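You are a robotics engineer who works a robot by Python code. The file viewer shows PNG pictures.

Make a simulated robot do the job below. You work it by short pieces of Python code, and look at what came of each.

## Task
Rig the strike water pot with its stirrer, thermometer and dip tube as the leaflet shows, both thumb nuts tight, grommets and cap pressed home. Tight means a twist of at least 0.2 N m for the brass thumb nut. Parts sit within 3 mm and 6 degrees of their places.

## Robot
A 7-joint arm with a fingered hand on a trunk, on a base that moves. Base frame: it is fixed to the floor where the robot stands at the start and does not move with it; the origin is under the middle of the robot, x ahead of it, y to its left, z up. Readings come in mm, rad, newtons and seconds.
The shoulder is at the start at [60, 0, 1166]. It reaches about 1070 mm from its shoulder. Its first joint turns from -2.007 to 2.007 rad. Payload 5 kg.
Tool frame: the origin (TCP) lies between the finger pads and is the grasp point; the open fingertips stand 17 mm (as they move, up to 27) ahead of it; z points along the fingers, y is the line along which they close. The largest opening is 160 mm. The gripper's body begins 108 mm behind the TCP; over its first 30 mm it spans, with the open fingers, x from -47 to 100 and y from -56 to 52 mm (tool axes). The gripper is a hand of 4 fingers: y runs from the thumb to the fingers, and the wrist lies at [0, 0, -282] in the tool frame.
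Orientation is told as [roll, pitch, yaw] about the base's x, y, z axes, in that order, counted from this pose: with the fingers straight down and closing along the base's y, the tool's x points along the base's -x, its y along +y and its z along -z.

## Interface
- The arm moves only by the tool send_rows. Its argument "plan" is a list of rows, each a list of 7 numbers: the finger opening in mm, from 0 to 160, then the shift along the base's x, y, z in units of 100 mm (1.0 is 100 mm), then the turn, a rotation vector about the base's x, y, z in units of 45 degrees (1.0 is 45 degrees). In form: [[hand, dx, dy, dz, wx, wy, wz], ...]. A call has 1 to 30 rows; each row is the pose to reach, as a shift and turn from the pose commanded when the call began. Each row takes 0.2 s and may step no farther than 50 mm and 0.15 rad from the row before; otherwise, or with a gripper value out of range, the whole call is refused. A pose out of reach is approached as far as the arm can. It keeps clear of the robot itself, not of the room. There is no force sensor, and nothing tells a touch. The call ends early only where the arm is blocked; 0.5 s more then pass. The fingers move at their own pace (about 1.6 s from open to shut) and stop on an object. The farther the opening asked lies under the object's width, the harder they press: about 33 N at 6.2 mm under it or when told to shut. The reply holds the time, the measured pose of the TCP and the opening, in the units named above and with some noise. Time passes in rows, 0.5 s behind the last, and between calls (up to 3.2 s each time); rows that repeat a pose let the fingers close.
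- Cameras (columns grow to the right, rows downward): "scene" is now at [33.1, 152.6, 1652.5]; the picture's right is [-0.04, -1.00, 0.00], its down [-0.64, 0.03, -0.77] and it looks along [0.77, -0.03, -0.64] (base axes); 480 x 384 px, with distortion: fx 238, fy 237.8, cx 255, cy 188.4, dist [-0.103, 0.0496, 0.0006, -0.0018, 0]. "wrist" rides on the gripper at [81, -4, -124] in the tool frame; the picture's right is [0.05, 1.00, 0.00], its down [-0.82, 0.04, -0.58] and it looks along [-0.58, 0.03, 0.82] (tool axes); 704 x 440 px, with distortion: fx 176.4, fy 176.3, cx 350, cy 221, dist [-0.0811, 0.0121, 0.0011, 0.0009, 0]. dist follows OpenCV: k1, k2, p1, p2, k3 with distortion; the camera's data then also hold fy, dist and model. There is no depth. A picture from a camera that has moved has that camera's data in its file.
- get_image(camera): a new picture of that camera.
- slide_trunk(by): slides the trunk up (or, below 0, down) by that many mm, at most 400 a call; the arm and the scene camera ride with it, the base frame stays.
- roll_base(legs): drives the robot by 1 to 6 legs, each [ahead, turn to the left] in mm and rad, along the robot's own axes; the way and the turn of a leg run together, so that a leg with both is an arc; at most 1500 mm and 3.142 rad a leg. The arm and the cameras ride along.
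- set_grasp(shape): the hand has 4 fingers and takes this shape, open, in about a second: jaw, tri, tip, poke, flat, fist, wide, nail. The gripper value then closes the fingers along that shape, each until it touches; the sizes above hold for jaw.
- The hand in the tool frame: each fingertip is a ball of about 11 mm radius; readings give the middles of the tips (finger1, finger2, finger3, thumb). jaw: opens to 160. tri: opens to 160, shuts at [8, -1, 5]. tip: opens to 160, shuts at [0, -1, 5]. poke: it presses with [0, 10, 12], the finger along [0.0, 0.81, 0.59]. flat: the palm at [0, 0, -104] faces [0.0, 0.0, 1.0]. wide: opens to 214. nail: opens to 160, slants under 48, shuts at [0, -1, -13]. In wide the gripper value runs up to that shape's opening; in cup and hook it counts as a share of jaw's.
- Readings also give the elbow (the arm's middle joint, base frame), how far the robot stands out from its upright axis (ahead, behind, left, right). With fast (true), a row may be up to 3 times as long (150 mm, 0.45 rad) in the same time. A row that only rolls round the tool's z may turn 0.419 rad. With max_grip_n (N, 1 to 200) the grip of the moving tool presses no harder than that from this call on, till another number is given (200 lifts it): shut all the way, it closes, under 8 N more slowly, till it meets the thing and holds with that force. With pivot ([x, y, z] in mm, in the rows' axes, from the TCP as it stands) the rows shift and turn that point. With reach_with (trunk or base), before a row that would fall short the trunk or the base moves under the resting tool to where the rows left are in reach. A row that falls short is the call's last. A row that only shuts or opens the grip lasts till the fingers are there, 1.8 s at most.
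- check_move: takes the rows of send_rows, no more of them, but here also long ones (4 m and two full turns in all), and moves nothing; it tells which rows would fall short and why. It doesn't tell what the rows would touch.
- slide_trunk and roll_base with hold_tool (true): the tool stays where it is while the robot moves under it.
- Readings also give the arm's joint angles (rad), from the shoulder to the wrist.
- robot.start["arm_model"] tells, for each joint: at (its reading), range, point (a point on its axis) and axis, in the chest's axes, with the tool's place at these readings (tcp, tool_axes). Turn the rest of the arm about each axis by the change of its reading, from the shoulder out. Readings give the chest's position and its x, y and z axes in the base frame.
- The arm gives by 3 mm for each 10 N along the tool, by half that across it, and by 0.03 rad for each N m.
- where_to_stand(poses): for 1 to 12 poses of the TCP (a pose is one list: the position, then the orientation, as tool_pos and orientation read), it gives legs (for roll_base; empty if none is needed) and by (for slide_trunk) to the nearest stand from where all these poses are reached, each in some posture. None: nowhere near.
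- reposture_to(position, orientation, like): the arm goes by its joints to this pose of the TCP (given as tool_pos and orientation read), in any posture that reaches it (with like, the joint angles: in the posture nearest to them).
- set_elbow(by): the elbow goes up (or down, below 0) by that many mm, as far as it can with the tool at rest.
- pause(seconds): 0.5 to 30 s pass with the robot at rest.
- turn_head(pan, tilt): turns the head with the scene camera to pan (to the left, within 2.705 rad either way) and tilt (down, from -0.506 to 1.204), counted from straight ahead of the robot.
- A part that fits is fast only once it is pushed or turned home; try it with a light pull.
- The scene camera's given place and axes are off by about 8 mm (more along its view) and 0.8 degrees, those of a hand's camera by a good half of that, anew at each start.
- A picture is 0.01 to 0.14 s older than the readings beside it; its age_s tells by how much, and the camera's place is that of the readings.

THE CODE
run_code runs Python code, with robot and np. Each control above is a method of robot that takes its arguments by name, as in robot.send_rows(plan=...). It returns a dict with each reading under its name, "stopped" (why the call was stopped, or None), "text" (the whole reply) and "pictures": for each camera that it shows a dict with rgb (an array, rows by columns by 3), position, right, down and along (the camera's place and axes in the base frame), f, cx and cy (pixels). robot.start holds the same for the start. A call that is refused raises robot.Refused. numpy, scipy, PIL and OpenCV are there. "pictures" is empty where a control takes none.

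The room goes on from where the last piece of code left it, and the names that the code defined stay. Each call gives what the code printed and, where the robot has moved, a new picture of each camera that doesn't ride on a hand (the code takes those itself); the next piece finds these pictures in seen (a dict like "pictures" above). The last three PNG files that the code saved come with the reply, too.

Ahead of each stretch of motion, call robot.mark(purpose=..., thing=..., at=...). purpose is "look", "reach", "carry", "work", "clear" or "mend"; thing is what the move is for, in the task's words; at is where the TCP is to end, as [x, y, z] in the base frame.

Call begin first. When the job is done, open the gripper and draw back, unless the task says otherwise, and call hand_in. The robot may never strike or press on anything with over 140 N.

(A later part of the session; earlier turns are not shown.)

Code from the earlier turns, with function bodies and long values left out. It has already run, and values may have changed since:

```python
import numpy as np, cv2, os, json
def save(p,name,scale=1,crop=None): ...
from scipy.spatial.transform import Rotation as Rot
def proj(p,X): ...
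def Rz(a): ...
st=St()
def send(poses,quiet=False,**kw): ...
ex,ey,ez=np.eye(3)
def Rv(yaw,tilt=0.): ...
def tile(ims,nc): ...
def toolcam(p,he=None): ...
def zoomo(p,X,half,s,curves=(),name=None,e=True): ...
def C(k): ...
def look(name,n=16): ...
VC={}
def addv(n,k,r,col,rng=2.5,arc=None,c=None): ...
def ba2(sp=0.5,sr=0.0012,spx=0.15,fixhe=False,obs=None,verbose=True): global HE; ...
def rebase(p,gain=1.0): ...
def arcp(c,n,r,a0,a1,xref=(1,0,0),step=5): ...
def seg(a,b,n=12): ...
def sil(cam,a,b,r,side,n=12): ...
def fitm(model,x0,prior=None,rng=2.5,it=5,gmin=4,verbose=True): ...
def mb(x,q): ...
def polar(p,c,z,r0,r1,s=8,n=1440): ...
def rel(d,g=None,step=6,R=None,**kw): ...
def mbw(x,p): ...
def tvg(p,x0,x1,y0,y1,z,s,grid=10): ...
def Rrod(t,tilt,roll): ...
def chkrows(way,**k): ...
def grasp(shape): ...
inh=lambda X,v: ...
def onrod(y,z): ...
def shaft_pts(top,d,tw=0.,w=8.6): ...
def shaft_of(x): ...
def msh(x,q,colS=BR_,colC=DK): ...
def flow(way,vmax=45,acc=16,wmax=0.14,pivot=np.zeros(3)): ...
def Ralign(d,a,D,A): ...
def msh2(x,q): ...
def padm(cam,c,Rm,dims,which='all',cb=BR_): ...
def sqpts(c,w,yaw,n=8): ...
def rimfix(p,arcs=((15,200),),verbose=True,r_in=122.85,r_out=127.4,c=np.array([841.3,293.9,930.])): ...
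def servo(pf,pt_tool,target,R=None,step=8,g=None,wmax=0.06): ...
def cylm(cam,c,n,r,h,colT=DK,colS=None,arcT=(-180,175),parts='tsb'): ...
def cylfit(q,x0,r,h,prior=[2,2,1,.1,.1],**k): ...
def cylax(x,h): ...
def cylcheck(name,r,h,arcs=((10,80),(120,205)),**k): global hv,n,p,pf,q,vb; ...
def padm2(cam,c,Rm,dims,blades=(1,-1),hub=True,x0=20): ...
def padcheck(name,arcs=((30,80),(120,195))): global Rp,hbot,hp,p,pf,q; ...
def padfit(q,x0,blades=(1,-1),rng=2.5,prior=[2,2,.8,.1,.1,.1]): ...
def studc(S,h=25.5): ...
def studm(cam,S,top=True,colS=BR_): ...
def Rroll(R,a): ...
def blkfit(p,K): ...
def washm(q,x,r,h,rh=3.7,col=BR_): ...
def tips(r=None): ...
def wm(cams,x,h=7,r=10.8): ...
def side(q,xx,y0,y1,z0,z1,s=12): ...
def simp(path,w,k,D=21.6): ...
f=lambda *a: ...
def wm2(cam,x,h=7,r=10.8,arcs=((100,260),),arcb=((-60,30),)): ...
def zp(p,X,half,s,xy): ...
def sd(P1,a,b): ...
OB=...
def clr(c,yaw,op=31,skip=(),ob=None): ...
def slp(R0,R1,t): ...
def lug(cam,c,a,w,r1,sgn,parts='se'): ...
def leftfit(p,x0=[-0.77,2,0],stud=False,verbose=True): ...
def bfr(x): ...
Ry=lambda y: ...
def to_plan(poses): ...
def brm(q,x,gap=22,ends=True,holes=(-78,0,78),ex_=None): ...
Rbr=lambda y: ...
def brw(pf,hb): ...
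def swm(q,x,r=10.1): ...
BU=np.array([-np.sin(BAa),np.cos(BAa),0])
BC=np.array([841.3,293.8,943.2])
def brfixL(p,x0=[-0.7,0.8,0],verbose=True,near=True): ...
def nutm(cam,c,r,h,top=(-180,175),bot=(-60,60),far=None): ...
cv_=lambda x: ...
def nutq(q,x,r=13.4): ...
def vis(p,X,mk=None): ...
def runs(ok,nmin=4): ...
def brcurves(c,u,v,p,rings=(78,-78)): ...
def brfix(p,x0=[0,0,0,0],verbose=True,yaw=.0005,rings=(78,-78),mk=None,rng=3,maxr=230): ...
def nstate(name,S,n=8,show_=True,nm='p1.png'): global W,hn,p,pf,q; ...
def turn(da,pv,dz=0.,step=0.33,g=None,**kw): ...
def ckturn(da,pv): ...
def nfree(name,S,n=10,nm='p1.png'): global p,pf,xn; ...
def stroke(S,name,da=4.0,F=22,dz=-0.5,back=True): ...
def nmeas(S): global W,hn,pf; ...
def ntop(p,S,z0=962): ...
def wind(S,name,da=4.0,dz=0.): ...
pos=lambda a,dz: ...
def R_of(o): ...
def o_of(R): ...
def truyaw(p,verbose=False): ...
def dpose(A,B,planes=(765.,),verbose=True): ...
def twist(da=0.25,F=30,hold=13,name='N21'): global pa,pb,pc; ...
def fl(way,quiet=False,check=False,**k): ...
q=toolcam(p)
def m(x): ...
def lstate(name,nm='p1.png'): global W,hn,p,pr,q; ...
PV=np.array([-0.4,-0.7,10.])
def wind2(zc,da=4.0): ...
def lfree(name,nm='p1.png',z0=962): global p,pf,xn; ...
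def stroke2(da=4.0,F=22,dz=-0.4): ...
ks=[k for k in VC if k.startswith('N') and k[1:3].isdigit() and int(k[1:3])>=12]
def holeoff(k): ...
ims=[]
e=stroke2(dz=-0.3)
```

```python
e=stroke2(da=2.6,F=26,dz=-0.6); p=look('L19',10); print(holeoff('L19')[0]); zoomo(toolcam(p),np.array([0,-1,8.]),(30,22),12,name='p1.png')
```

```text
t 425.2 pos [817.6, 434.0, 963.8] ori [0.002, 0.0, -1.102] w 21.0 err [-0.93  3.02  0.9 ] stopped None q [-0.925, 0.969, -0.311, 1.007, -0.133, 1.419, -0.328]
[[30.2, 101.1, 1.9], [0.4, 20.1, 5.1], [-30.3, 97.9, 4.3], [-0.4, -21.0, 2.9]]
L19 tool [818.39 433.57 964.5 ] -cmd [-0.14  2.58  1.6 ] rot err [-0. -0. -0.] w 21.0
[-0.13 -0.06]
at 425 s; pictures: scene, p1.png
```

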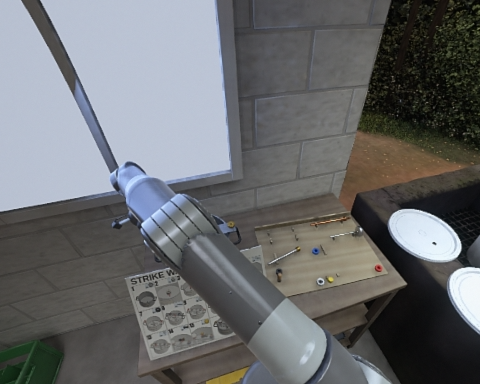

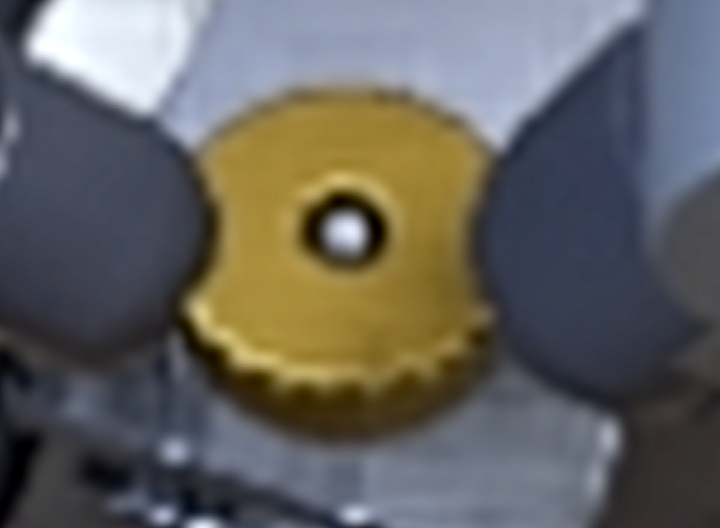

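```python
def nudge(da,name,F=30):
    global p
    c=st.p+st.R@PV; Q0=st.R.copy(); N=max(3,int(np.ceil(da/0.18)))
    r=send([(c-Rz(-da*t)@Q0@PV,Rz(-da*t)@Q0,0) for t in np.arange(1,N+1)/N],max_grip_n=F); print(r['fingertips'])
    p=look(name,10); print('yaw lag %.4f'%Rot.from_matrix(p['tR']@st.R.T).as_rotvec()[2], holeoff(name)[0])
nudge(0.7,'L20')
save(tile([zoomo(toolcam(VC[k]),np.array([0,-1,8.]),(30,22),12) for k in('L19','L20')],2),'p1.png')
```

```text
t 426.3 pos [819.1, 433.7, 965.7] ori [-0.002, -0.005, -1.794] w 20.9 err [0.24 3.16 2.8 ] stopped None q [-0.984, 0.997, -0.449, 0.995, -0.023, 1.457, 0.293]
[[30.0, 104.1, 1.7], [-0.7, 19.8, 5.0], [-30.0, 95.1, 5.0], [-0.4, -21.0, 2.9]]
L20 tool [819.63 432.95 965.01] -cmd [0.77 2.42 2.11] rot err [-0.    0.    0.01] w 20.9
yaw lag 0.0058 [ 0.  -0.3]
at 426 s; pictures: scene, p1.png
```

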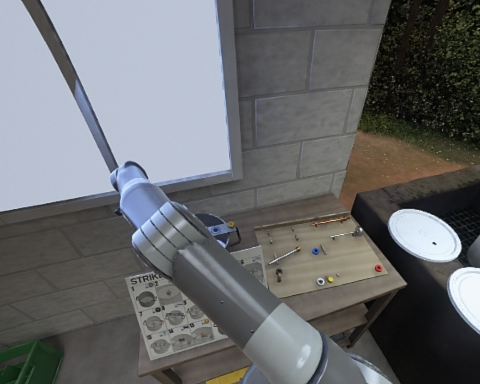

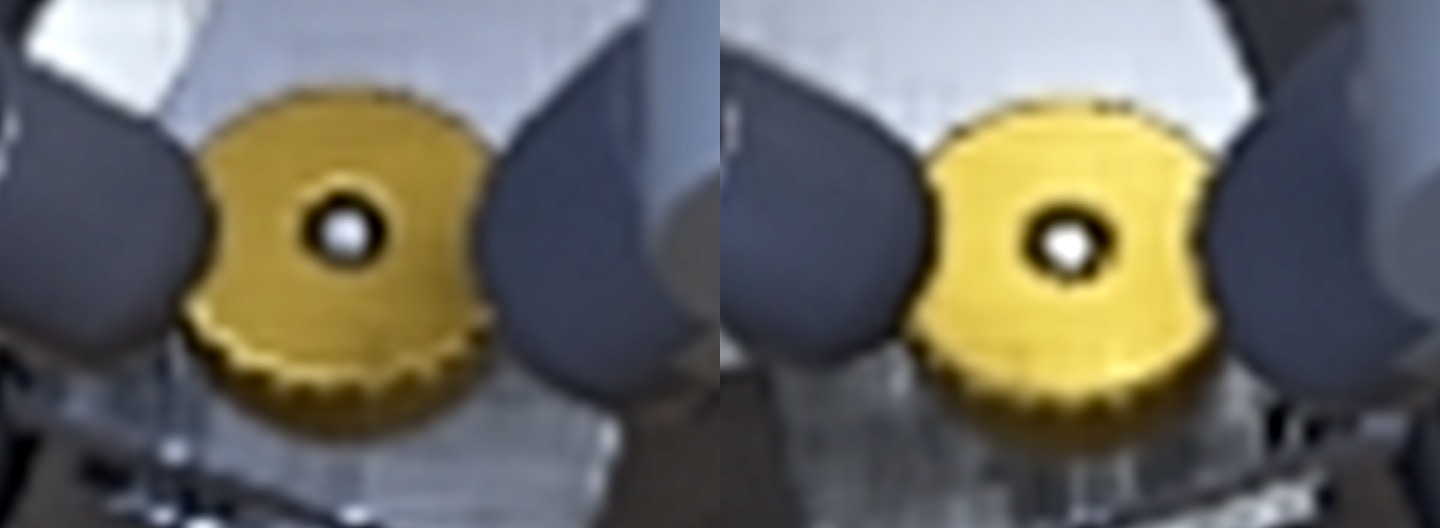

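```python
nudge(0.5,'L21')
save(tile([zoomo(toolcam(VC[k]),np.array([0,-1,8.]),(30,22),12) for k in('L20','L21')],2),'p1.png')
for k in('L19','L20','L21'): print(o_of(VC[k]['tR'])[2].round(4))
```

```text
t 427.3 pos [821.5, 430.5, 972.4] ori [0.005, 0.004, -2.29] w 16.9 err [2.62 0.36 9.5 ] stopped None q [-1.028, 1.007, -0.553, 1.0, 0.058, 1.477, 0.738]
[[30.0, 104.1, 1.7], [-0.2, 12.0, 3.0], [-30.0, 95.1, 5.0], [-0.2, -14.4, 1.9]]
L21 tool [821.2  429.68 971.64] -cmd [ 2.32 -0.46  8.74] rot err [-0.   -0.01  0.01] w 16.9
Traceback (most recent call last):
  File "code215", line 1, in <module>
    nudge(0.5,'L21')
    ~~~~~^^^^^^^^^^^
  File "code214", line 5, in nudge
    p=look(name,10); print('yaw lag %.4f'%Rot.from_matrix(p['tR']@st.R.T).as_rotvec()[2], holeoff(name)[0])
                                                                                          ~~~~~~~^^^^^^
  File "code211", line 13, in holeoff
    ii=max([i for i in range(len(cs)) if h[0][i][3]==oi],key=lambda i:len(cs[i]))
ValueError: max() iterable argument is empty
at 427 s; pictures: scene
```

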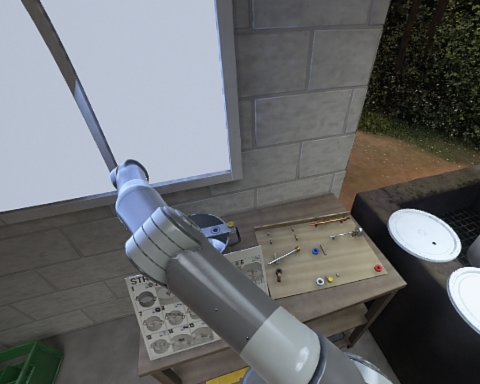

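```python
robot.mark(purpose='work',thing='brass thumb nut on the left stud, final twist',at=[818.8,432,964])
c=st.p+st.R@PV; Q0=st.R.copy(); c[2]=952.4
send([(st.p+[0,0,2],Q0,36)]+[(c-Rz(a)@Q0@PV,Rz(a)@Q0,36) for a in(0.2,0.45,0.6)])
p=look('L22',10); print(holeoff('L22')[0]); zoomo(toolcam(p),np.array([0,-1,8.]),(30,22),12,name='p1.png')
```

```text
Traceback (most recent call last):
  File "code216", line 3, in <module>
    send([(st.p+[0,0,2],Q0,36)]+[(c-Rz(a)@Q0@PV,Rz(a)@Q0,36) for a in(0.2,0.45,0.6)])
    ~~~~^^^^^^^^^^^^^^^^^^^^^^^^^^^^^^^^^^^^^^^^^^^^^^^^^^^^^^^^^^^^^^^^^^^^^^^^^^^^^
  File "code9", line 6, in send
    r=robot.send_rows(plan=to_plan(ch),**kw)
Refused: row 2 steps farther than a row can; nothing moved
at 427 s; pictures: scene
```

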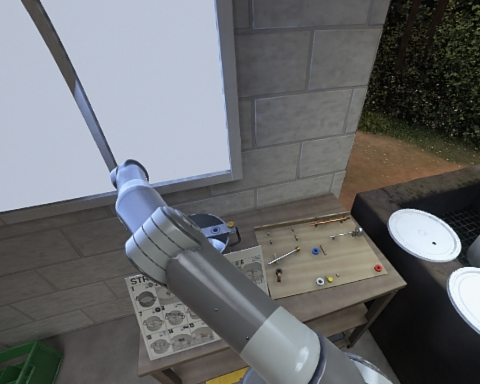

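```python
send([(st.p+[0,0,1],Q0,36)]+[(c-Rz(a)@Q0@PV,Rz(a)@Q0,36) for a in(0.14,0.28,0.42)])
p=look('L22',10); print(holeoff('L22')[0]); zoomo(toolcam(p),np.array([0,-1,8.]),(30,22),12,name='p1.png')
```

```text
t 428.6 pos [818.1, 432.2, 964.0] ori [-0.003, -0.001, -1.874] w 37.9 err [-0.78  1.72  1.6 ] stopped None q [-0.995, 0.998, -0.476, 1.005, 0.009, 1.452, 0.358]
L22 tool [819.33 431.47 964.1 ] -cmd [0.45 0.99 1.7 ] rot err [0.   0.   0.01] w 37.9
[-0.03 -0.29]
at 429 s; pictures: scene, p1.png
```

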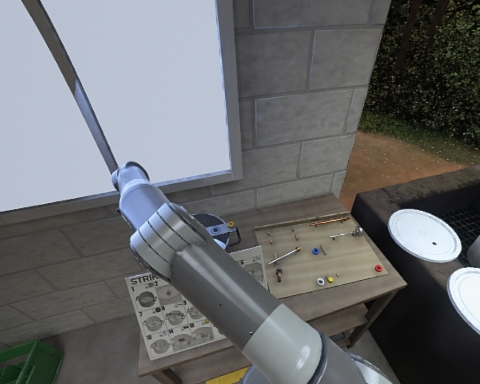

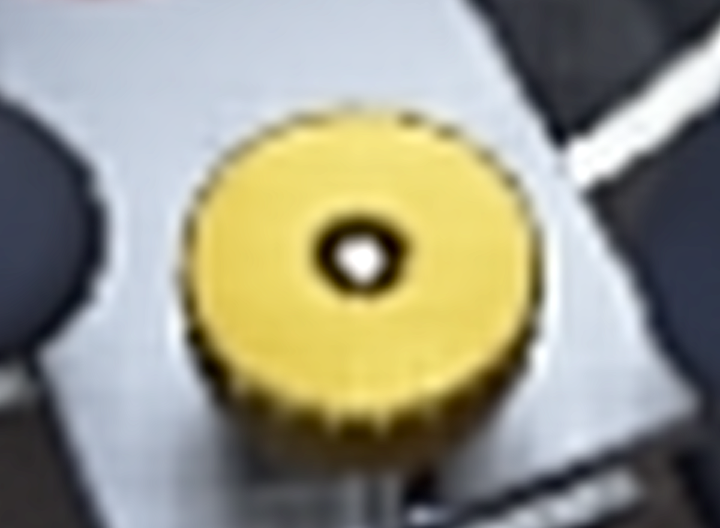

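```python
twist(da=0.25,F=30,hold=11,name='L23')
```

```text
t 431.7 pos [817.8, 432.0, 963.6] ori [-0.004, 0.001, -1.882] w 21.4 err [-1.08  1.52  1.2 ] stopped None q [-0.997, 0.998, -0.478, 1.007, 0.009, 1.452, 0.361]
[[29.9, 95.4, 5.0], [-0.2, 19.1, 4.5], [-30.3, 105.2, 0.3], [-0.1, -22.9, 2.7]]
L23a tool [818.72 431.26 963.83] -cmd [-0.16  0.79  1.43] rot err [0. 0. 0.] w 21.4
t 433.4 pos [818.0, 432.1, 964.0] ori [-0.005, -0.002, -2.117] w 21.3 err [-0.9   1.82  1.6 ] stopped None q [-1.016, 1.009, -0.525, 1.004, 0.047, 1.466, 0.572]
[[29.9, 93.5, 4.3], [-0.2, 19.1, 4.5], [-30.3, 105.2, 0.3], [-0.1, -22.9, 2.7]]
L23b tool [818.93 431.31 963.91] -cmd [0.04 1.04 1.51] rot err [0.   0.01 0.01] w 21.3
t 434.9 pos [819.5, 431.6, 963.8] ori [-0.002, 0.0, -2.127] w 34.4 err [0.6  1.32 1.4 ] stopped None q [-1.016, 1.011, -0.529, 1.002, 0.049, 1.468, 0.581]
L23c tool [819.63 430.32 964.13] -cmd [0.74 0.04 1.73] rot err [0. 0. 0.] w 34.4
lag when turned 0.0144 (before 0.0000, after release 0.0045)
move [1.27 0.25 3.84] turn [-0.0003, -0.002, -0.0097] n 0 2 125 res 0.13
at 435 s; pictures: scene, p1.png
```

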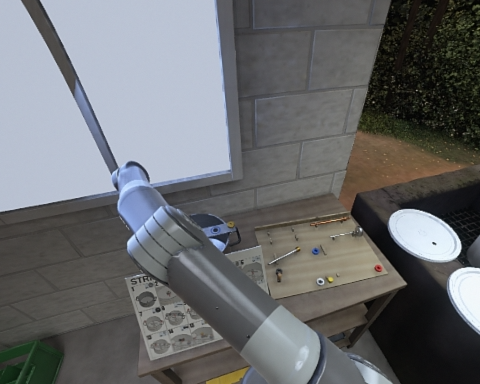

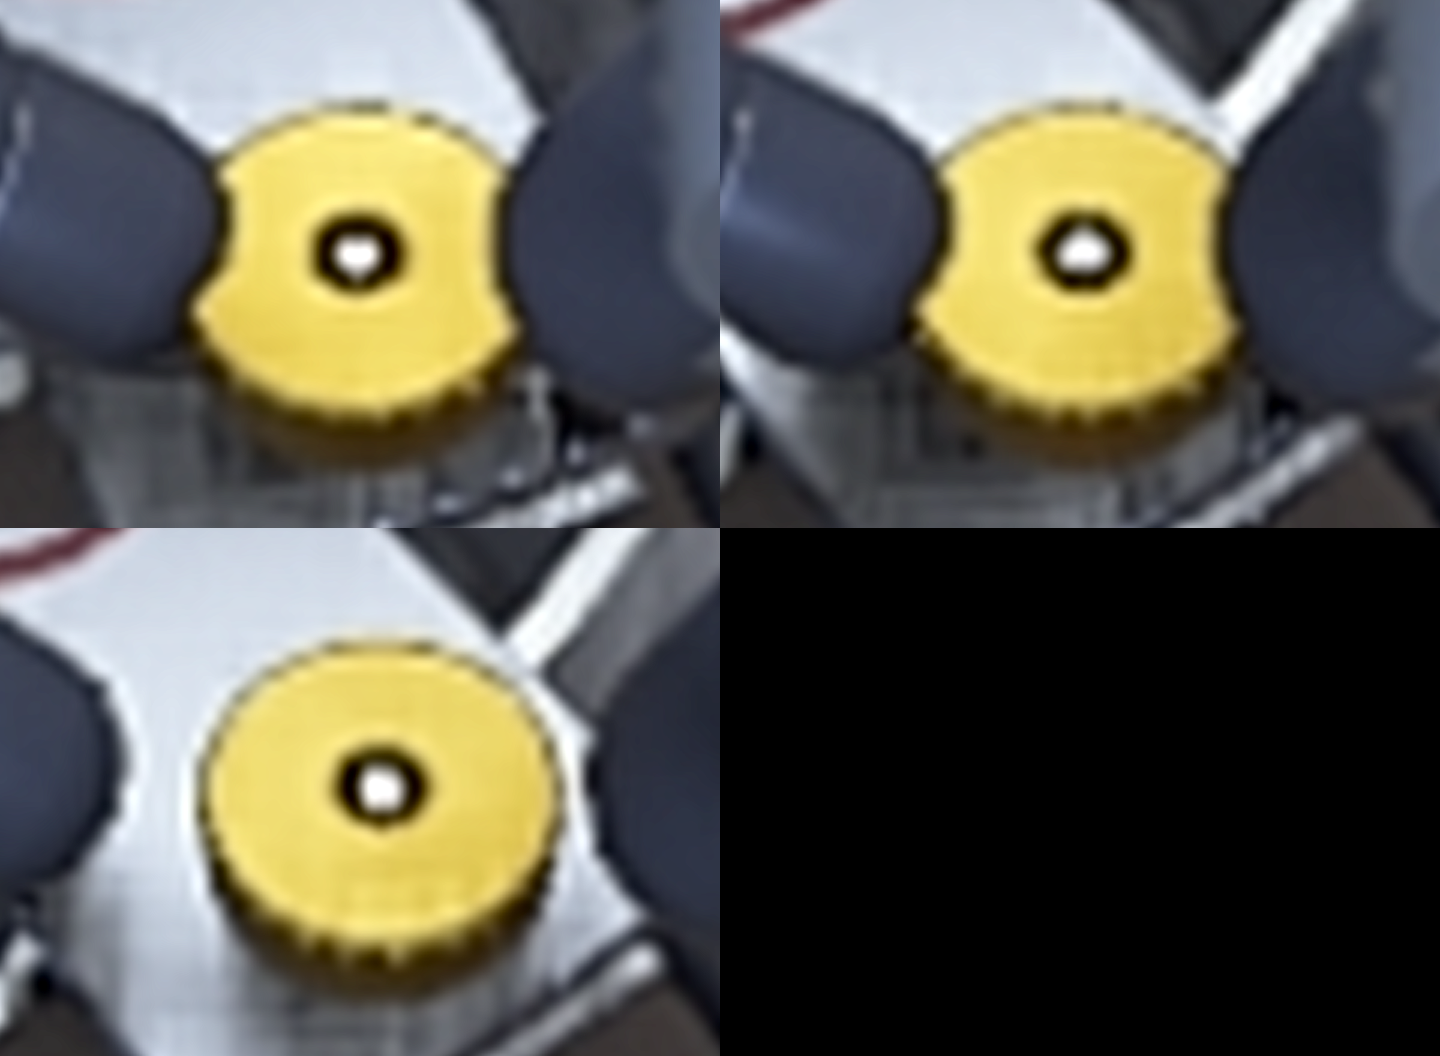

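```python
print(OB)
pts={'red':np.array([681,-432,778.]),'blue':np.array([807,-197,778.]),'bush':np.array([664.8,-169.4,776])}
for nm,X in pts.items():
    o=[]
    for k,p_ in VC.items():
        try:
            d=X-p_['position']; dist=np.linalg.norm(d)
            if dist<330 and d@p_['along']>0.4*dist and vis(p_,X[None])[0]: o.append((round(dist),k,round(np.degrees(np.arcsin(-d[2]/dist)))))
        except Exception as e: pass
    print(nm,sorted(o)[:25])
```

```text
{'tube': ((953, -217), (968, -433), 5), 'trest': ((946, -251), (963, -251), 4), 'stem': ((864.5, -281), (873, -425), 2.2), 'srest': ((861, -304), (869, -304), 3.5), 'srest2': ((866, -405), (877, -405), 4), 'dial': ((850, -433), (897, -430), 8), 'bar': ((790, -238), (837, -236), 6), 'gblue': ((807, -197), (807, -197), 15), 'head': ((828, -125), (828, -125), 13), 'well': ((828, -125), (775, 17), 4), 'cradle': ((888, -134), (912, -133), 4), 'nut1': ((907, -102), (907, -102), 15), 'rest': ((943, -132), (957, -132), 4), 'w1': ((912.5, -279), (912.5, -279), 9.7), 'lip': ((978, 0), (998, -450), 4)}
red [(118, 'E11', 83), (118, 'E12', 83), (138, 'E13', 84), (145, 'M2', 72), (146, 'G3', 55), (147, 'E10', 85), (169, 'M3', 75), (177, 'M1', 75), (212, 'B5', 43), (217, 'B2', 44), (229, 'B6', 47), (243, 'B4', 51), (244, 'T3', 72), (285, 'V2', 36), (290, 'V1', 38), (328, 'K25', 21), (329, 'K23', 21)]
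blue [(152, 'E2', 50), (152, 'E3', 50), (167, 'E4', 55), (180, 'E1', 57), (190, 'S3', 57), (204, 'S4', 60), (205, 'S2', 61), (206, 'K25', 35), (208, 'K28', 36), (209, 'K23', 34), (209, 'K29', 35), (210, 'V2', 53), (216, 'K26', 39), (216, 'K27', 39), (216, 'V1', 56), (219, 'K24', 38), (221, 'K30', 40), (241, 'K22', 44), (243, 'S1', 67), (256, 'K21', 36), (260, 'K18', 37), (272, 'K17', 36), (278, 'K20', 33), (280, 'E11', 25), (280, 'E12', 25)]
bush [(174, 'V2', 78), (184, 'V1', 78), (248, 'G10', 33), (248, 'G11', 33), (248, 'G12', 33), (248, 'G6', 33), (248, 'G7', 33), (260, 'G1', 37), (268, 'P2', 31), (277, 'P3', 34), (282, 'P1', 35), (283, 'G3', 25), (315, 'N2', 26), (316, 'T3', 48), (326, 'N3', 31), (328, 'S1', 43)]
at 435 s; pictures: none, as the robot has not moved
```

```python
ims=[zoomo(VC[k],pts['red'],(26,22),7) for k in('G3','B5','V2','K25')]+[zoomo(VC[k],pts['blue'],(26,22),7) for k in('E2','K25','K23','E11')]+[zoomo(VC[k],pts['bush'],(26,22),7) for k in('V1','G10','P2','G3')]
save(tile(ims,4),'p1.png')
```

```text
at 435 s; pictures: p1.png
```

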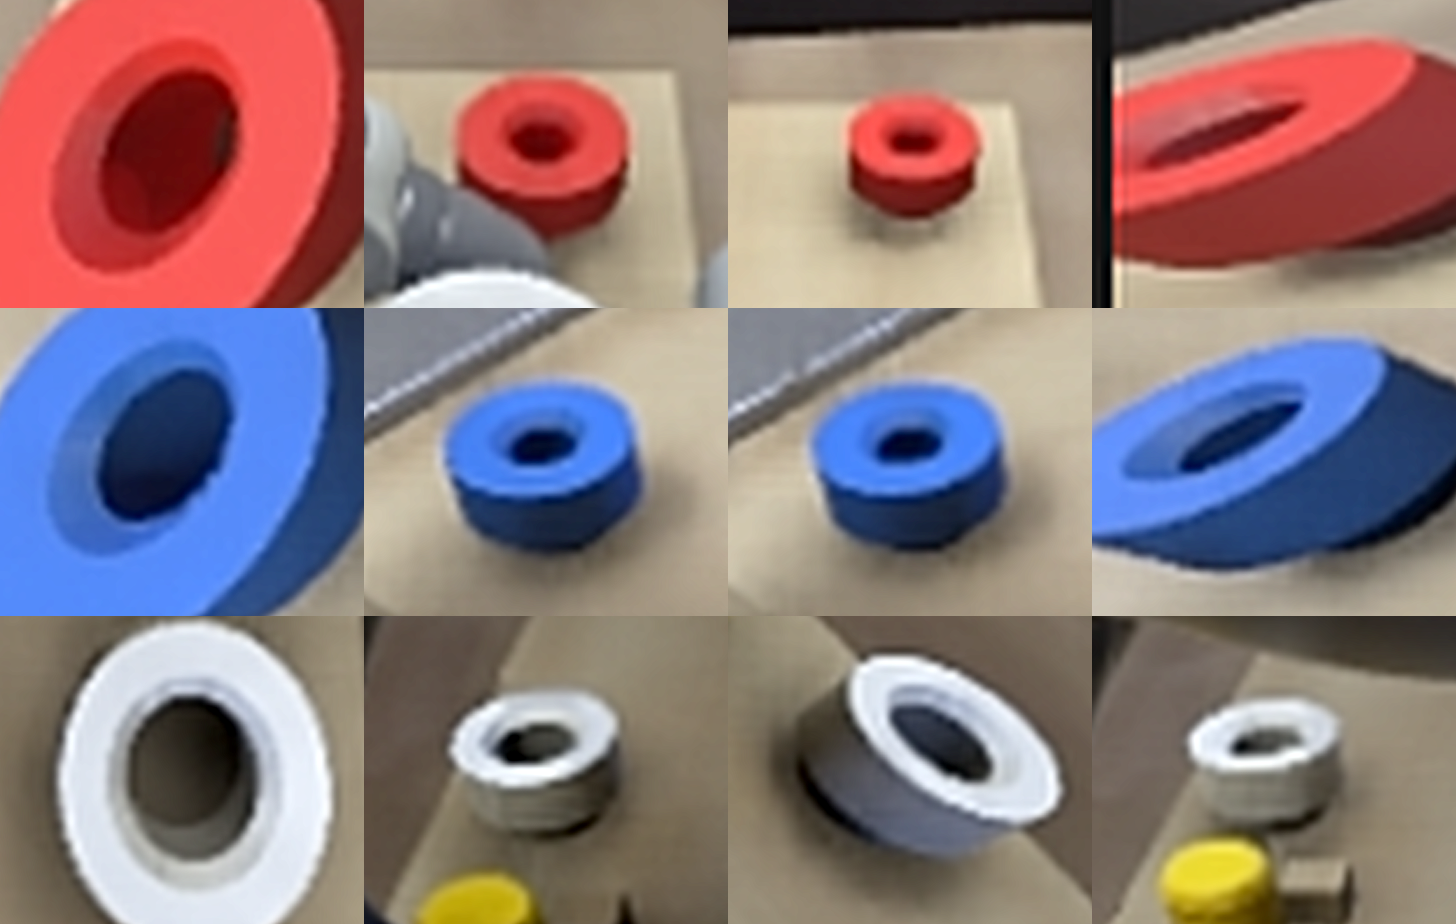

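```python
def flfit(keys,c0,r0=15,h0=11,ri0=8,name=None,low=True):
    def m(x):
        c=x[:3]; o=[]
        for i,k in enumerate(keys):
            p_=VC[k]; ci=c+np.r_[x[6+3*i:9+3*i]]; xr=p_['position']-c
            el=np.degrees(np.arcsin(xr[2]/np.linalg.norm(xr)))
            o+=[(p_,arcp(ci,ez,x[3],-180,174,xr,6),None,ci),(p_,arcp(ci,ez,x[5],-180,168,xr,12),None,ci)]
            if el<62: o+=[(p_,arcp(ci-ez*x[4],ez,x[3],-75,75,xr,6),None,ci)]
        return o
    x0=list(c0)+[r0,h0,ri0]+[0]*(3*len(keys))
    x=fitm(m,x0,[5,5,3,2,3,2]+[.8]*(3*len(keys)),rng=3.5,it=7,verbose=False)
    print(np.round(x[:6],2),np.round(fitm.sd[:6],2),np.round(x[6:].reshape(-1,3),1).tolist())
    return x,[zoomo(VC[k],x[:3]-[0,0,5],(36,30),5,curves=[X for cam,X,_,_ in m(x) if cam is VC[k]]) for k in keys[:4]]
xr_,i1=flfit(['G3','V2','E11','M2','V1','T3'],[681,-432,785])
xb_,i2=flfit(['E2','K25','K23','V1','V2','S3'],[807,-197,785])
xw_,i3=flfit(['V1','G10','P2','G3','V2'],[664.8,-169.4,782.8],14.7,11,9.5)
save(tile(i1+i2+i3,4),'p1.png')
```

```text
[ 681.82 -431.09  783.87   14.3     9.84    7.24] [0.32 0.4  0.56 0.05 0.08 0.03] [[0.7, 0.1, 0.1], [-1.4, 0.6, -0.2], [0.2, 0.1, 0.5], [0.2, -0.3, 0.9], [-0.4, -0.1, -0.4], [0.5, -0.3, -1.0]]
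[ 807.96 -197.75  783.21   14.42    9.82    7.29] [0.34 0.35 0.48 0.04 0.05 0.03] [[0.5, 0.4, -0.0], [-0.2, 0.0, 0.1], [0.4, 0.1, 0.4], [0.3, -0.2, -0.3], [-0.9, -0.3, -0.5], [-0.1, -0.1, 0.2]]
[ 664.14 -169.9   783.12   14.56    9.85    7.26] [0.43 0.44 0.53 0.05 0.07 0.04] [[0.1, 0.0, -0.1], [0.1, 0.7, -0.1], [0.6, -0.5, 0.6], [0.2, -0.1, 0.2], [-1.0, -0.1, -0.5]]
at 435 s; pictures: p1.png
```

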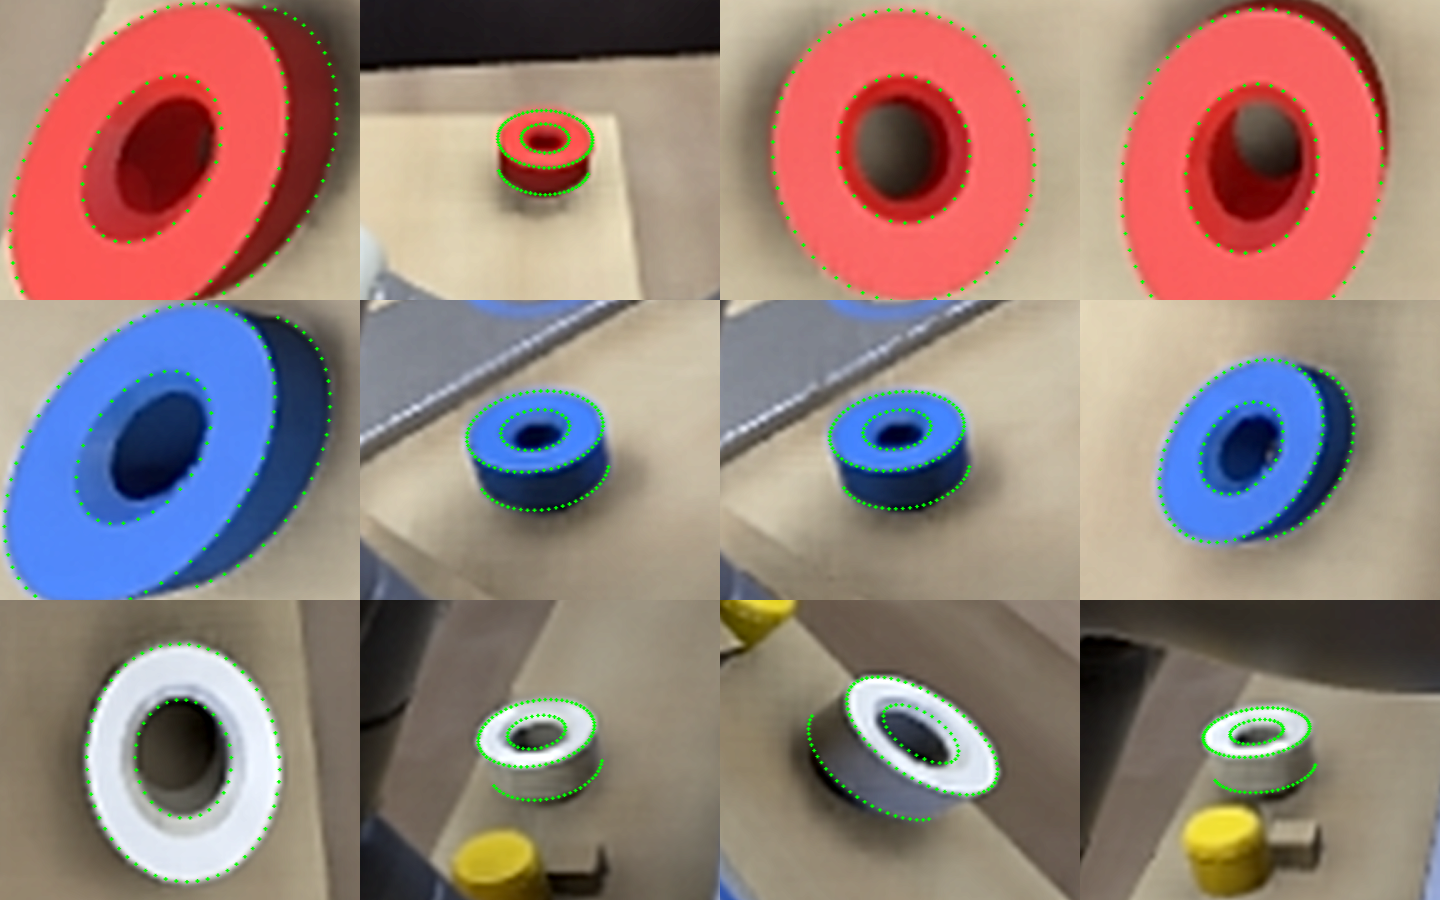

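```python
rows=[]
for i,e in enumerate(st.log):
    r=e[3]
    if r.get('shape') in('nail','tip'):
        f=np.array(r['fingertips']); rows.append((r['shape'],r['width'],e[2],f[1,1],f[1,2],f[3,1],f[3,2],f[0,1],f[0,2],i,r['tool_pos'][2],e[0][2]))
last=None
for r in sorted(rows):
    if last is None or r[0]!=last[0] or r[1]-last[1]>1.5: print([x if isinstance(x,str) else round(float(x),1) for x in r]); last=r
print(st.last['text'][:1500])
```

```text
['nail', 0.1, 0.0, 7.1, -11.1, -11.9, -13.3, 99.0, 1.9, 84.0, 969.7, 966.5]
['nail', 4.7, 0.0, 9.0, -14.0, -15.8, -15.1, 114.6, -6.5, 102.0, 783.4, 781.8]
['nail', 9.1, 0.0, 10.8, -13.2, -18.3, -14.4, 109.0, -3.3, 104.0, 783.7, 782.3]
['nail', 10.9, 0.0, 16.6, -11.1, -20.0, -14.0, 95.1, 4.4, 110.0, 937.2, 936.3]
['nail', 12.8, 0.0, 16.1, -12.2, -21.2, -13.0, 108.3, -1.2, 89.0, 972.6, 971.2]
['nail', 14.7, 0.0, 16.2, -12.1, -20.8, -13.4, 111.3, -3.5, 82.0, 768.1, 765.8]
['nail', 25.0, 25.0, 22.8, -11.2, -26.6, -13.1, 125.1, -15.0, 135.0, 976.1, 972.1]
['nail', 27.3, 29.0, 25.1, -11.9, -27.4, -13.4, 122.9, -14.1, 127.0, 800.5, 797.0]
['nail', 28.9, 29.0, 25.1, -12.0, -26.6, -13.6, 125.1, -14.9, 101.0, 767.7, 763.8]
['nail', 32.2, 32.0, 25.9, -12.2, -29.4, -14.7, 124.3, -15.3, 78.0, 812.5, 815.0]
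['nail', 34.4, 0.0, 29.7, -10.9, -31.4, -13.1, 93.7, 3.2, 121.0, 994.7, 992.4]
['nail', 36.1, 0.0, 28.7, -10.8, -33.0, -13.3, 103.7, -0.8, 120.0, 783.1, 781.5]
['nail', 38.1, 0.0, 29.5, -12.1, -33.0, -13.3, 112.4, -4.7, 119.0, 771.3, 767.5]
['nail', 40.0, 0.0, 31.1, -12.4, -33.3, -14.0, 117.1, -9.7, 116.0, 767.8, 766.2]
['nail', 47.0, 47.0, 34.4, -11.1, -36.2, -13.1, 124.2, -15.2, 118.0, 770.3, 767.9]
['nail', 49.0, 47.0, 33.8, -10.9, -36.4, -14.6, 124.8, -15.1, 126.0, 988.4, 987.6]
['nail', 75.8, 32.0, 36.6, -4.5, -57.9, 3.9, 125.1, -14.9, 100.0, 816.5, 815.0]
['nail', 99.6, 100.0, 59.2, 5.8, -62.2, 3.7, 124.5, -15.4, 85.0, 1031.8, 1030.0]
['nail', 149.8, 150.0, 85.3, 7.1, -87.0, 3.5, 125.1, -14.9, 93.0, 832.9, 830.9]
['nail', 152.0, 150.0, 85.3, 7.1, -88.3, 3.8, 125.1, -14.9, 96.0, 819.0, 816.1]
['tip', 8.2, 0.0, 11.5, 5.0, -14.6, 3.0, 93.8, 3.4, 38.0, 1008.5, 1010.2]
['tip', 16.9, 0.0, 12.0, 3.0, -14.4, 1.9, 104.1, 1.7, 194.0, 972.4, 962.9]
['tip', 19.8, 18.0, 19.4, 5.6, -22.1, 3.9, 125.4, -15.2, 33.0, 794.5, 793.7]
['tip', 21.4, 0.0, 19.0, 5.0, -23.1, 3.6, 99.7, 2.9, 158.0, 965.5, 964.5]
['tip', 23.1, 0.0, 22.0, 6.2, -24.3, 4.1, 95.7, 5.1, 178.0, 970.4, 968.0]
['tip', 29.6, 37.0, 24.5, 5.9, -27.9, 3.5, 95.4, 4.1, 156.0, 967.8, 966.5]
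['tip', 31.9, 32.0, 25.4, 5.9, -28.9, 3.7, 124.0, -14.5, 69.0, 813.2, 812.0]
['tip', 33.6, 34.0, 27.4, 6.1, -28.8, 4.8, 120.0, -11.3, 172.0, 964.0, 962.4]
['tip', 35.2, 36.0, 28.1, 7.3, -31.0, 4.6, 124.9, -15.1, 187.0, 965.2, 964.0]
['tip', 37.0, 36.0, 27.8, 6.0, -31.5, 4.5, 122.3, -12.4, 144.0, 822.0, 819.6]
['tip', 39.3, 18.0, 22.2, 5.9, -41.2, 3.7, 125.4, -15.2, 32.0, 812.8, 811.1]
['tip', 43.6, 44.0, 31.8, 5.9, -34.2, 5.1, 124.4, -13.7, 42.0, 964.0, 963.1]
['tip', 59.8, 60.0, 40.7, 5.2, -43.0, 4.1, 123.9, -14.9, 43.0, 1026.1, 1025.0]
clock: 434.9
tool_pos: [819.5, 431.6, 963.8]
orientation: [-0.002, 0.0, -2.127]
width: 34.4
shape: tip
fingertips: [[30.3, 124.0, -14.1], [-0.2, 26.9, 6.5], [-30.3, 123.9, -13.7], [0.5, -30.4, 4.6]]
joint angles: [-1.016, 1.011, -0.529, 1.002, 0.049, 1.468, 0.581]
elbow: [483.2, 247.5, 1344.5]
joints allow a turn about the tool's z of: [3.316, -4.014]
trunk travel left (down, up): [-775.0, 215.0]
robot x, y, heading: [202.1, -12.1, -0.094]
stands out: [717.0, 302.0, 601.0, 345.0]
chest position: [199.0, -10.1, 1166.5]
chest axes: [[0.9953, -0.0973, -0.0001], [0.0973, 0.9953, -0.0003], [0.0001, 0.0003, 1.0]]
head pan, tilt: [-0.042, 0.696]
at 435 s; pictures: none, as the robot has not moved
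```

```python
GR=np.array([681.8,-431.1,783.3]); GB=np.array([808.0,-197.7,783.3]); GW=np.array([664.2,-169.9,783.1])
Rg=Rv(-1.41); PG=np.array([-0.3,-1.3,6.5])
robot.mark(purpose='reach',thing='red grommet',at=[683,-431,790])
hov=GR-Rg@PG+[0,0,26]
fl([(st.p+[0,-2,34],st.R,38),([845,300,1022],Rv(-1.9),42),([830,20,1005],Rv(-1.6),42),([730,-330,890],Rg,42),(hov+[2,6,22],Rg,42),(hov,Rg,42)],vmax=48,check=True)
p=look('R1',12)
def gfit(p,c0,r=14.4,h=9.85,ri=7.25,prior=[3,3,.5],free=False,verbose=True):
    def m(x):
        c=x[:3]; xr=p['position']-c; n=ez if not free else np.array([x[3],x[4],1.])/np.linalg.norm([x[3],x[4],1.])
        return [(p,arcp(c,n,r,-180,174,xr,6),None,c),(p,arcp(c,n,ri,-180,168,xr,12),None,c),(p,arcp(c-n*h,n,r,-70,70,xr,6),None,c)]
    return fitm(m,list(c0)+([0,0] if free else []),list(prior)+([.1,.1] if free else []),rng=3.5,it=7,verbose=verbose)
x=gfit(p,GR); print(inh(x,p)); zoomo(p,x,(60,45),7,curves=fitm.X,name='p1.png')
```

```text
t 440.2 pos [684.6, -429.5, 819.9] ori [0.005, 0.003, -1.415] w 41.9 err [1.56 1.1  4.1 ] stopped None q [0.421, 0.902, -0.353, 1.611, 0.222, 0.819, -1.452]
R1 tool [ 685.3  -430.15  819.11] -cmd [2.27 0.45 3.31] rot err [ 0. -0. -0.] w 41.9
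x [682.137, -431.567, 783.368] sd [0.05, 0.15, 0.3]
  res ['-0.03/0.20(57/60)', '0.29/0.40(30/30)', '0.02/0.14(24/24)']
[-0.92 -3.47 35.73]
at 440 s; pictures: scene, p1.png
```

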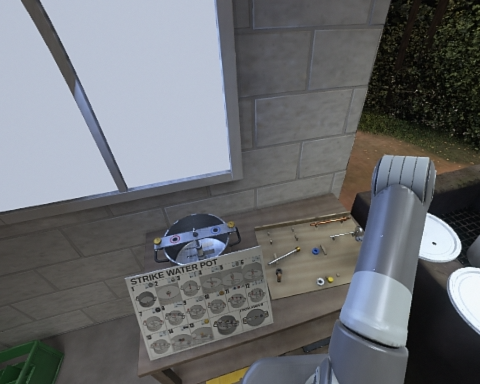

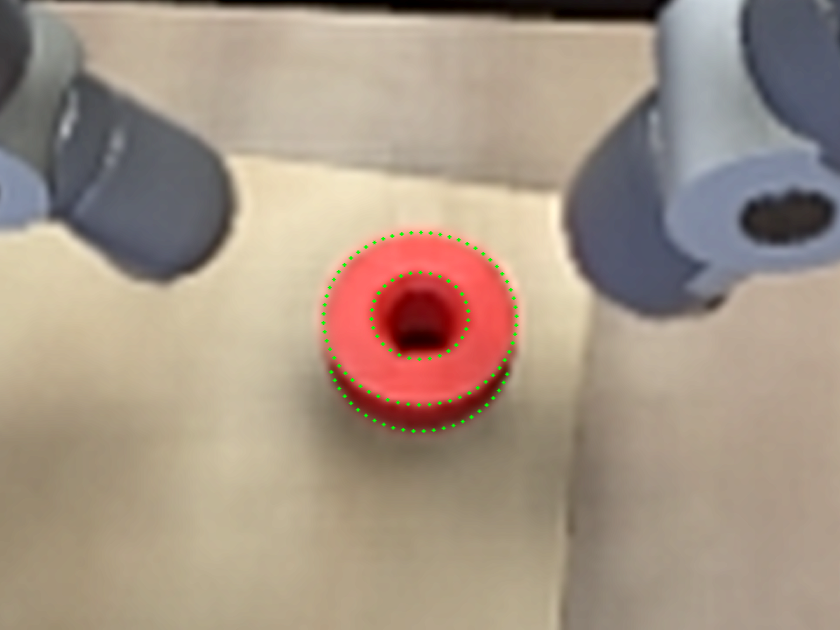

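```python
PG=np.array([0.,-1.3,6.3])
servo(p,PG,x[:3],step=10)
p=look('R2',10); x=gfit(p,x[:3],prior=[3,3,.3]); print(inh(x,p)); zoomo(p,x,(60,45),7,curves=fitm.X,name='p1.png')
```

```text
t 441.3 pos [682.6, -430.0, 788.9] ori [0.003, 0.003, -1.415] w 41.9 err [1.47 1.82 2.54] stopped None q [0.442, 0.955, -0.328, 1.599, 0.248, 0.77, -1.45]
R2 tool [ 682.63 -431.07  788.86] -cmd [1.49 0.75 2.5 ] rot err [ 0. -0. -0.] w 41.9
x [681.848, -431.295, 783.323] sd [0.04, 0.12, 0.2]
  res ['0.01/0.22(60/60)', '-0.00/0.40(29/30)', '-0.01/0.08(24/24)']
[-0.11 -0.82  5.54]
at 441 s; pictures: scene, p1.png
```

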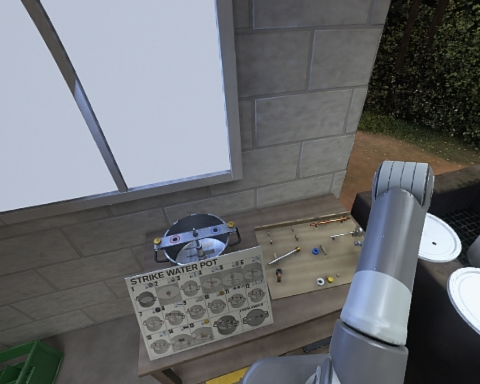

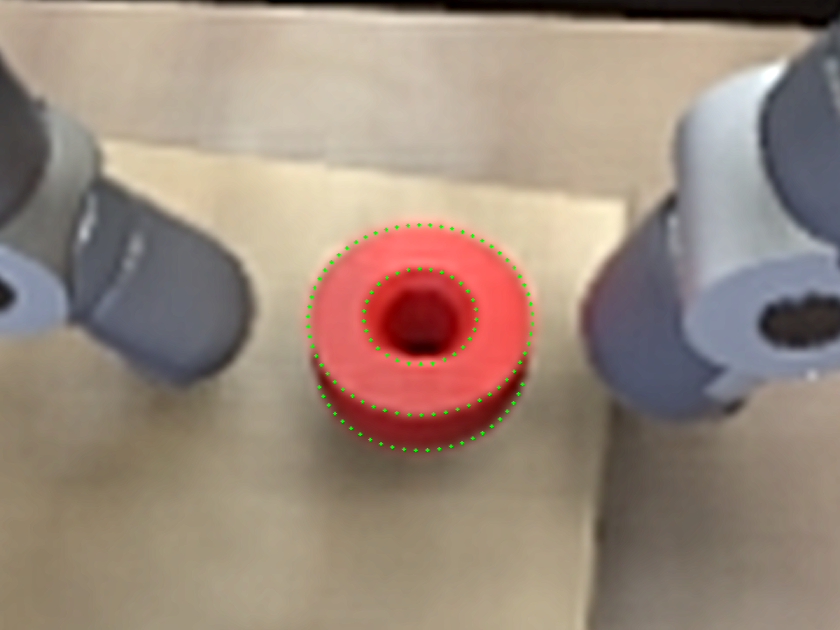

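```python
robot.mark(purpose='carry',thing='red grommet, to the red ring',at=[829,371,962])
p0=st.p+[0,0,0.4]; Q=st.R.copy()
send([(p0,Q,0)]*5+[(p0+[0,0,d],Q,0) for d in(3,9,18,27)],max_grip_n=12)
def gin(name,c0=[0,-1.2,5.8],r=14.4,h=9.85,ri=7.25,nm='p1.png',n=10):
    global p,q,hg,ng
    p=look(name,n); q=toolcam(p)
    def m(x):
        c=x[:3]; n=np.array([x[3],x[4],1.]); n/=np.linalg.norm(n)
        return [(q,arcp(c,n,r,125,235,ex,5),None,c),(q,arcp(c,n,r,-60,60,ex,5),None,c),(q,arcp(c+n*h,n,r,-55,55,ex,5),None,c),(q,arcp(c,n,ri,-170,170,ex,12),None,c)]
    hg=fitm(m,list(c0)+[0,0],[2,2,.7,.1,.05],rng=3,it=7); ng=np.array([hg[3],hg[4],1.]); ng/=np.linalg.norm(ng)
    zoomo(q,np.array([0,-1,10.]),(45,35),10,curves=fitm.X,name=nm); print(st.last['fingertips'])
gin('R3')
```

```text
t 444.5 pos [682.9, -429.6, 816.1] ori [-0.004, 0.004, -1.412] w 24.8 err [1.77 2.22 2.34] stopped None q [0.426, 0.908, -0.347, 1.609, 0.211, 0.817, -1.447]
R3 tool [ 683.41 -430.22  815.53] -cmd [2.28 1.6  1.77] rot err [ 0.  0. -0.] w 24.8
x [-0.285, 0.148, 5.066, 0.012, -0.028] sd [0.18, 0.05, 0.32, 0.01, 0.01]
  res ['0.02/0.09(23/23)', '-0.11/0.22(24/25)', '-0.00/0.11(23/23)', '0.03/0.34(29/29)']
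[[30.0, 96.5, 4.2], [0.2, 22.0, 6.2], [-30.2, 95.2, 5.1], [0.0, -24.4, 4.1]]
at 444 s; pictures: scene, p1.png
```

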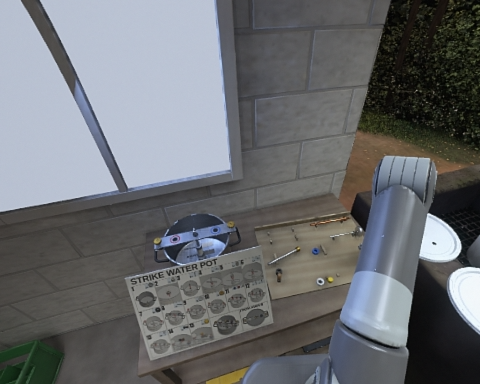

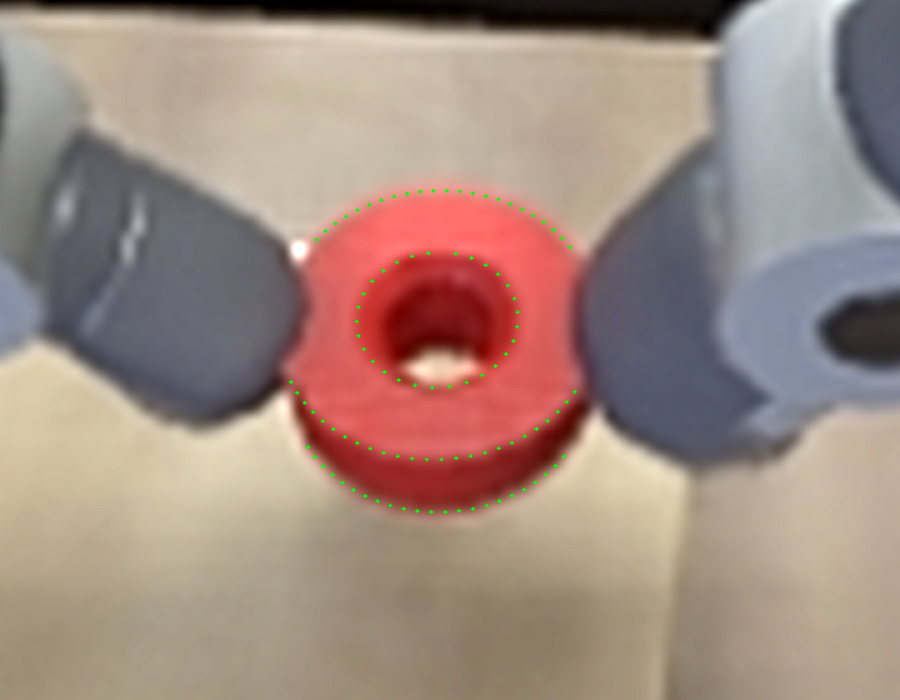

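```python
HR=BC+78*BU; HB=BC-78*BU
gt=hg[:3]+ng*16.6
hov=HR+[0,0,26]-Rg@gt
fl([(st.p+[30,60,70],Rg,None),([835,-20,1010],Rg,None),([845,230,1030],Rg,None),(hov+[1,-14,14],Rg,None),(hov,Rg,None)],vmax=48,check=True)
gin('R4',hg[:3],nm='p2.png')
try:
    pf=brfix(p,[0,0,0,-0.005],yaw=.005)
    print('tip-hole',pf['tp']+pf['tR']@(hg[:3]+ng*16.6)-HR)
except Exception as e: print(e)
zoomo(p,HR,(130,110),4,curves=fitm.X,name='p1.png')
```

```text
t 449.2 pos [832.6, 373.8, 993.0] ori [0.001, 0.003, -1.406] w 24.9 err [3.65 2.89 2.14] stopped None q [-0.895, 0.869, -0.377, 1.134, -0.093, 1.407, -0.136]
R4 tool [832.42 372.66 993.59] -cmd [3.47 1.75 2.73] rot err [ 0. -0.  0.] w 24.9
x [-0.47, 0.372, 5.047, 0.015, -0.022] sd [0.19, 0.05, 0.34, 0.01, 0.01]
  res ['0.08/0.12(23/23)', '-0.13/0.12(23/25)', '0.08/0.22(23/23)', '-0.00/0.30(28/29)']
[[30.0, 96.5, 4.2], [0.2, 22.0, 6.2], [-30.2, 95.2, 5.1], [0.0, -24.4, 4.1]]
x [-0.854, 1.055, 1.057, -0.008] sd [0.04, 0.06, 0.13, 0.0]
  res ['-0.04/0.10(16/16)', '-0.02/0.16(16/16)', '0.57/0.15(26/36)', '-0.36/0.17(36/36)', '0.13/0.12(10/10)', '-0.04/0.26(12/12)', '-0.22/0.19(28/28)', '-0.13/0.12(12/12)', '-0.29/0.20(22/22)']
tip-hole [ 4.05  0.57 27.69]
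at 449 s; pictures: scene, p2.png, p1.png
```

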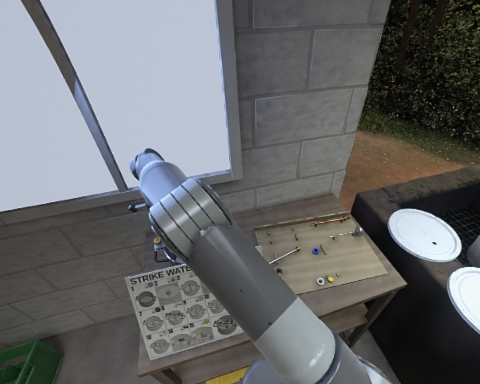

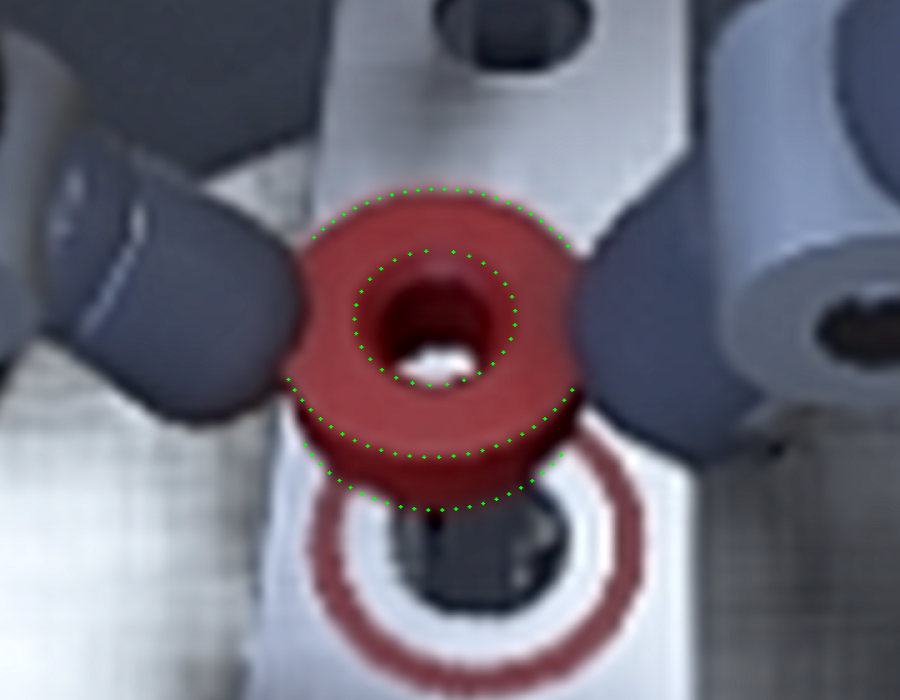

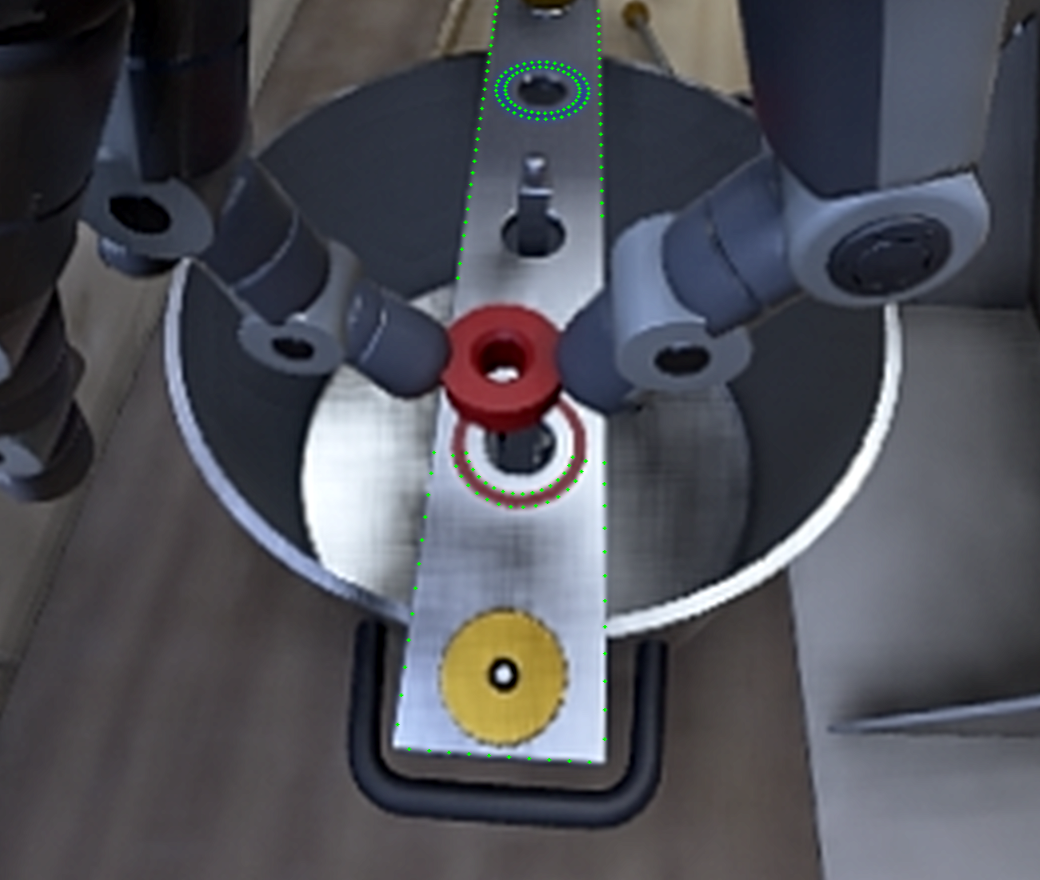

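```python
def gstate(name,H,c0=None,L=16.6,**k):
    global pf,gt
    gin(name,hg[:3] if c0 is None else c0,nm='p2.png',**k); pf=brfix(p,list(brfix.x),yaw=.005,verbose=False); gt=hg[:3]+ng*L
    print('fix',np.round(brfix.x,3),'tip-hole',pf['tp']+pf['tR']@gt-H,'axis',pf['tR']@ng)
gt=hg[:3]+ng*16.6
Rt_=Ralign(np.array([0.008,-0.015,1]),ex,-ez,Rg@ex)
servo(pf,gt,HR+[0,0,2.5],R=Rt_,step=9)
gstate('R5',HR)
```

```text
t 450.3 pos [825.6, 371.7, 967.2] ori [0.01, -0.007, -1.424] w 24.9 err [1.02 1.21 1.54] stopped None q [-0.911, 0.878, -0.377, 1.192, -0.065, 1.323, -0.086]
R5 tool [826.32 370.7  966.85] -cmd [1.74 0.22 1.19] rot err [-0.  0. -0.] w 24.9
x [-0.282, 0.341, 4.769, 0.019, -0.024] sd [0.22, 0.05, 0.36, 0.01, 0.01]
  res ['0.02/0.11(23/23)', '-0.12/0.11(25/25)', '0.07/0.32(16/23)', '0.02/0.26(29/29)']
[[30.0, 96.5, 4.2], [0.2, 22.0, 6.2], [-30.2, 95.2, 5.1], [0.0, -24.4, 4.1]]
fix [-1.29  1.11  0.24 -0.01] tip-hole [-1.49 -1.41  2.05] axis [-0.02  0.01 -1.  ]
at 450 s; pictures: scene, p2.png
```

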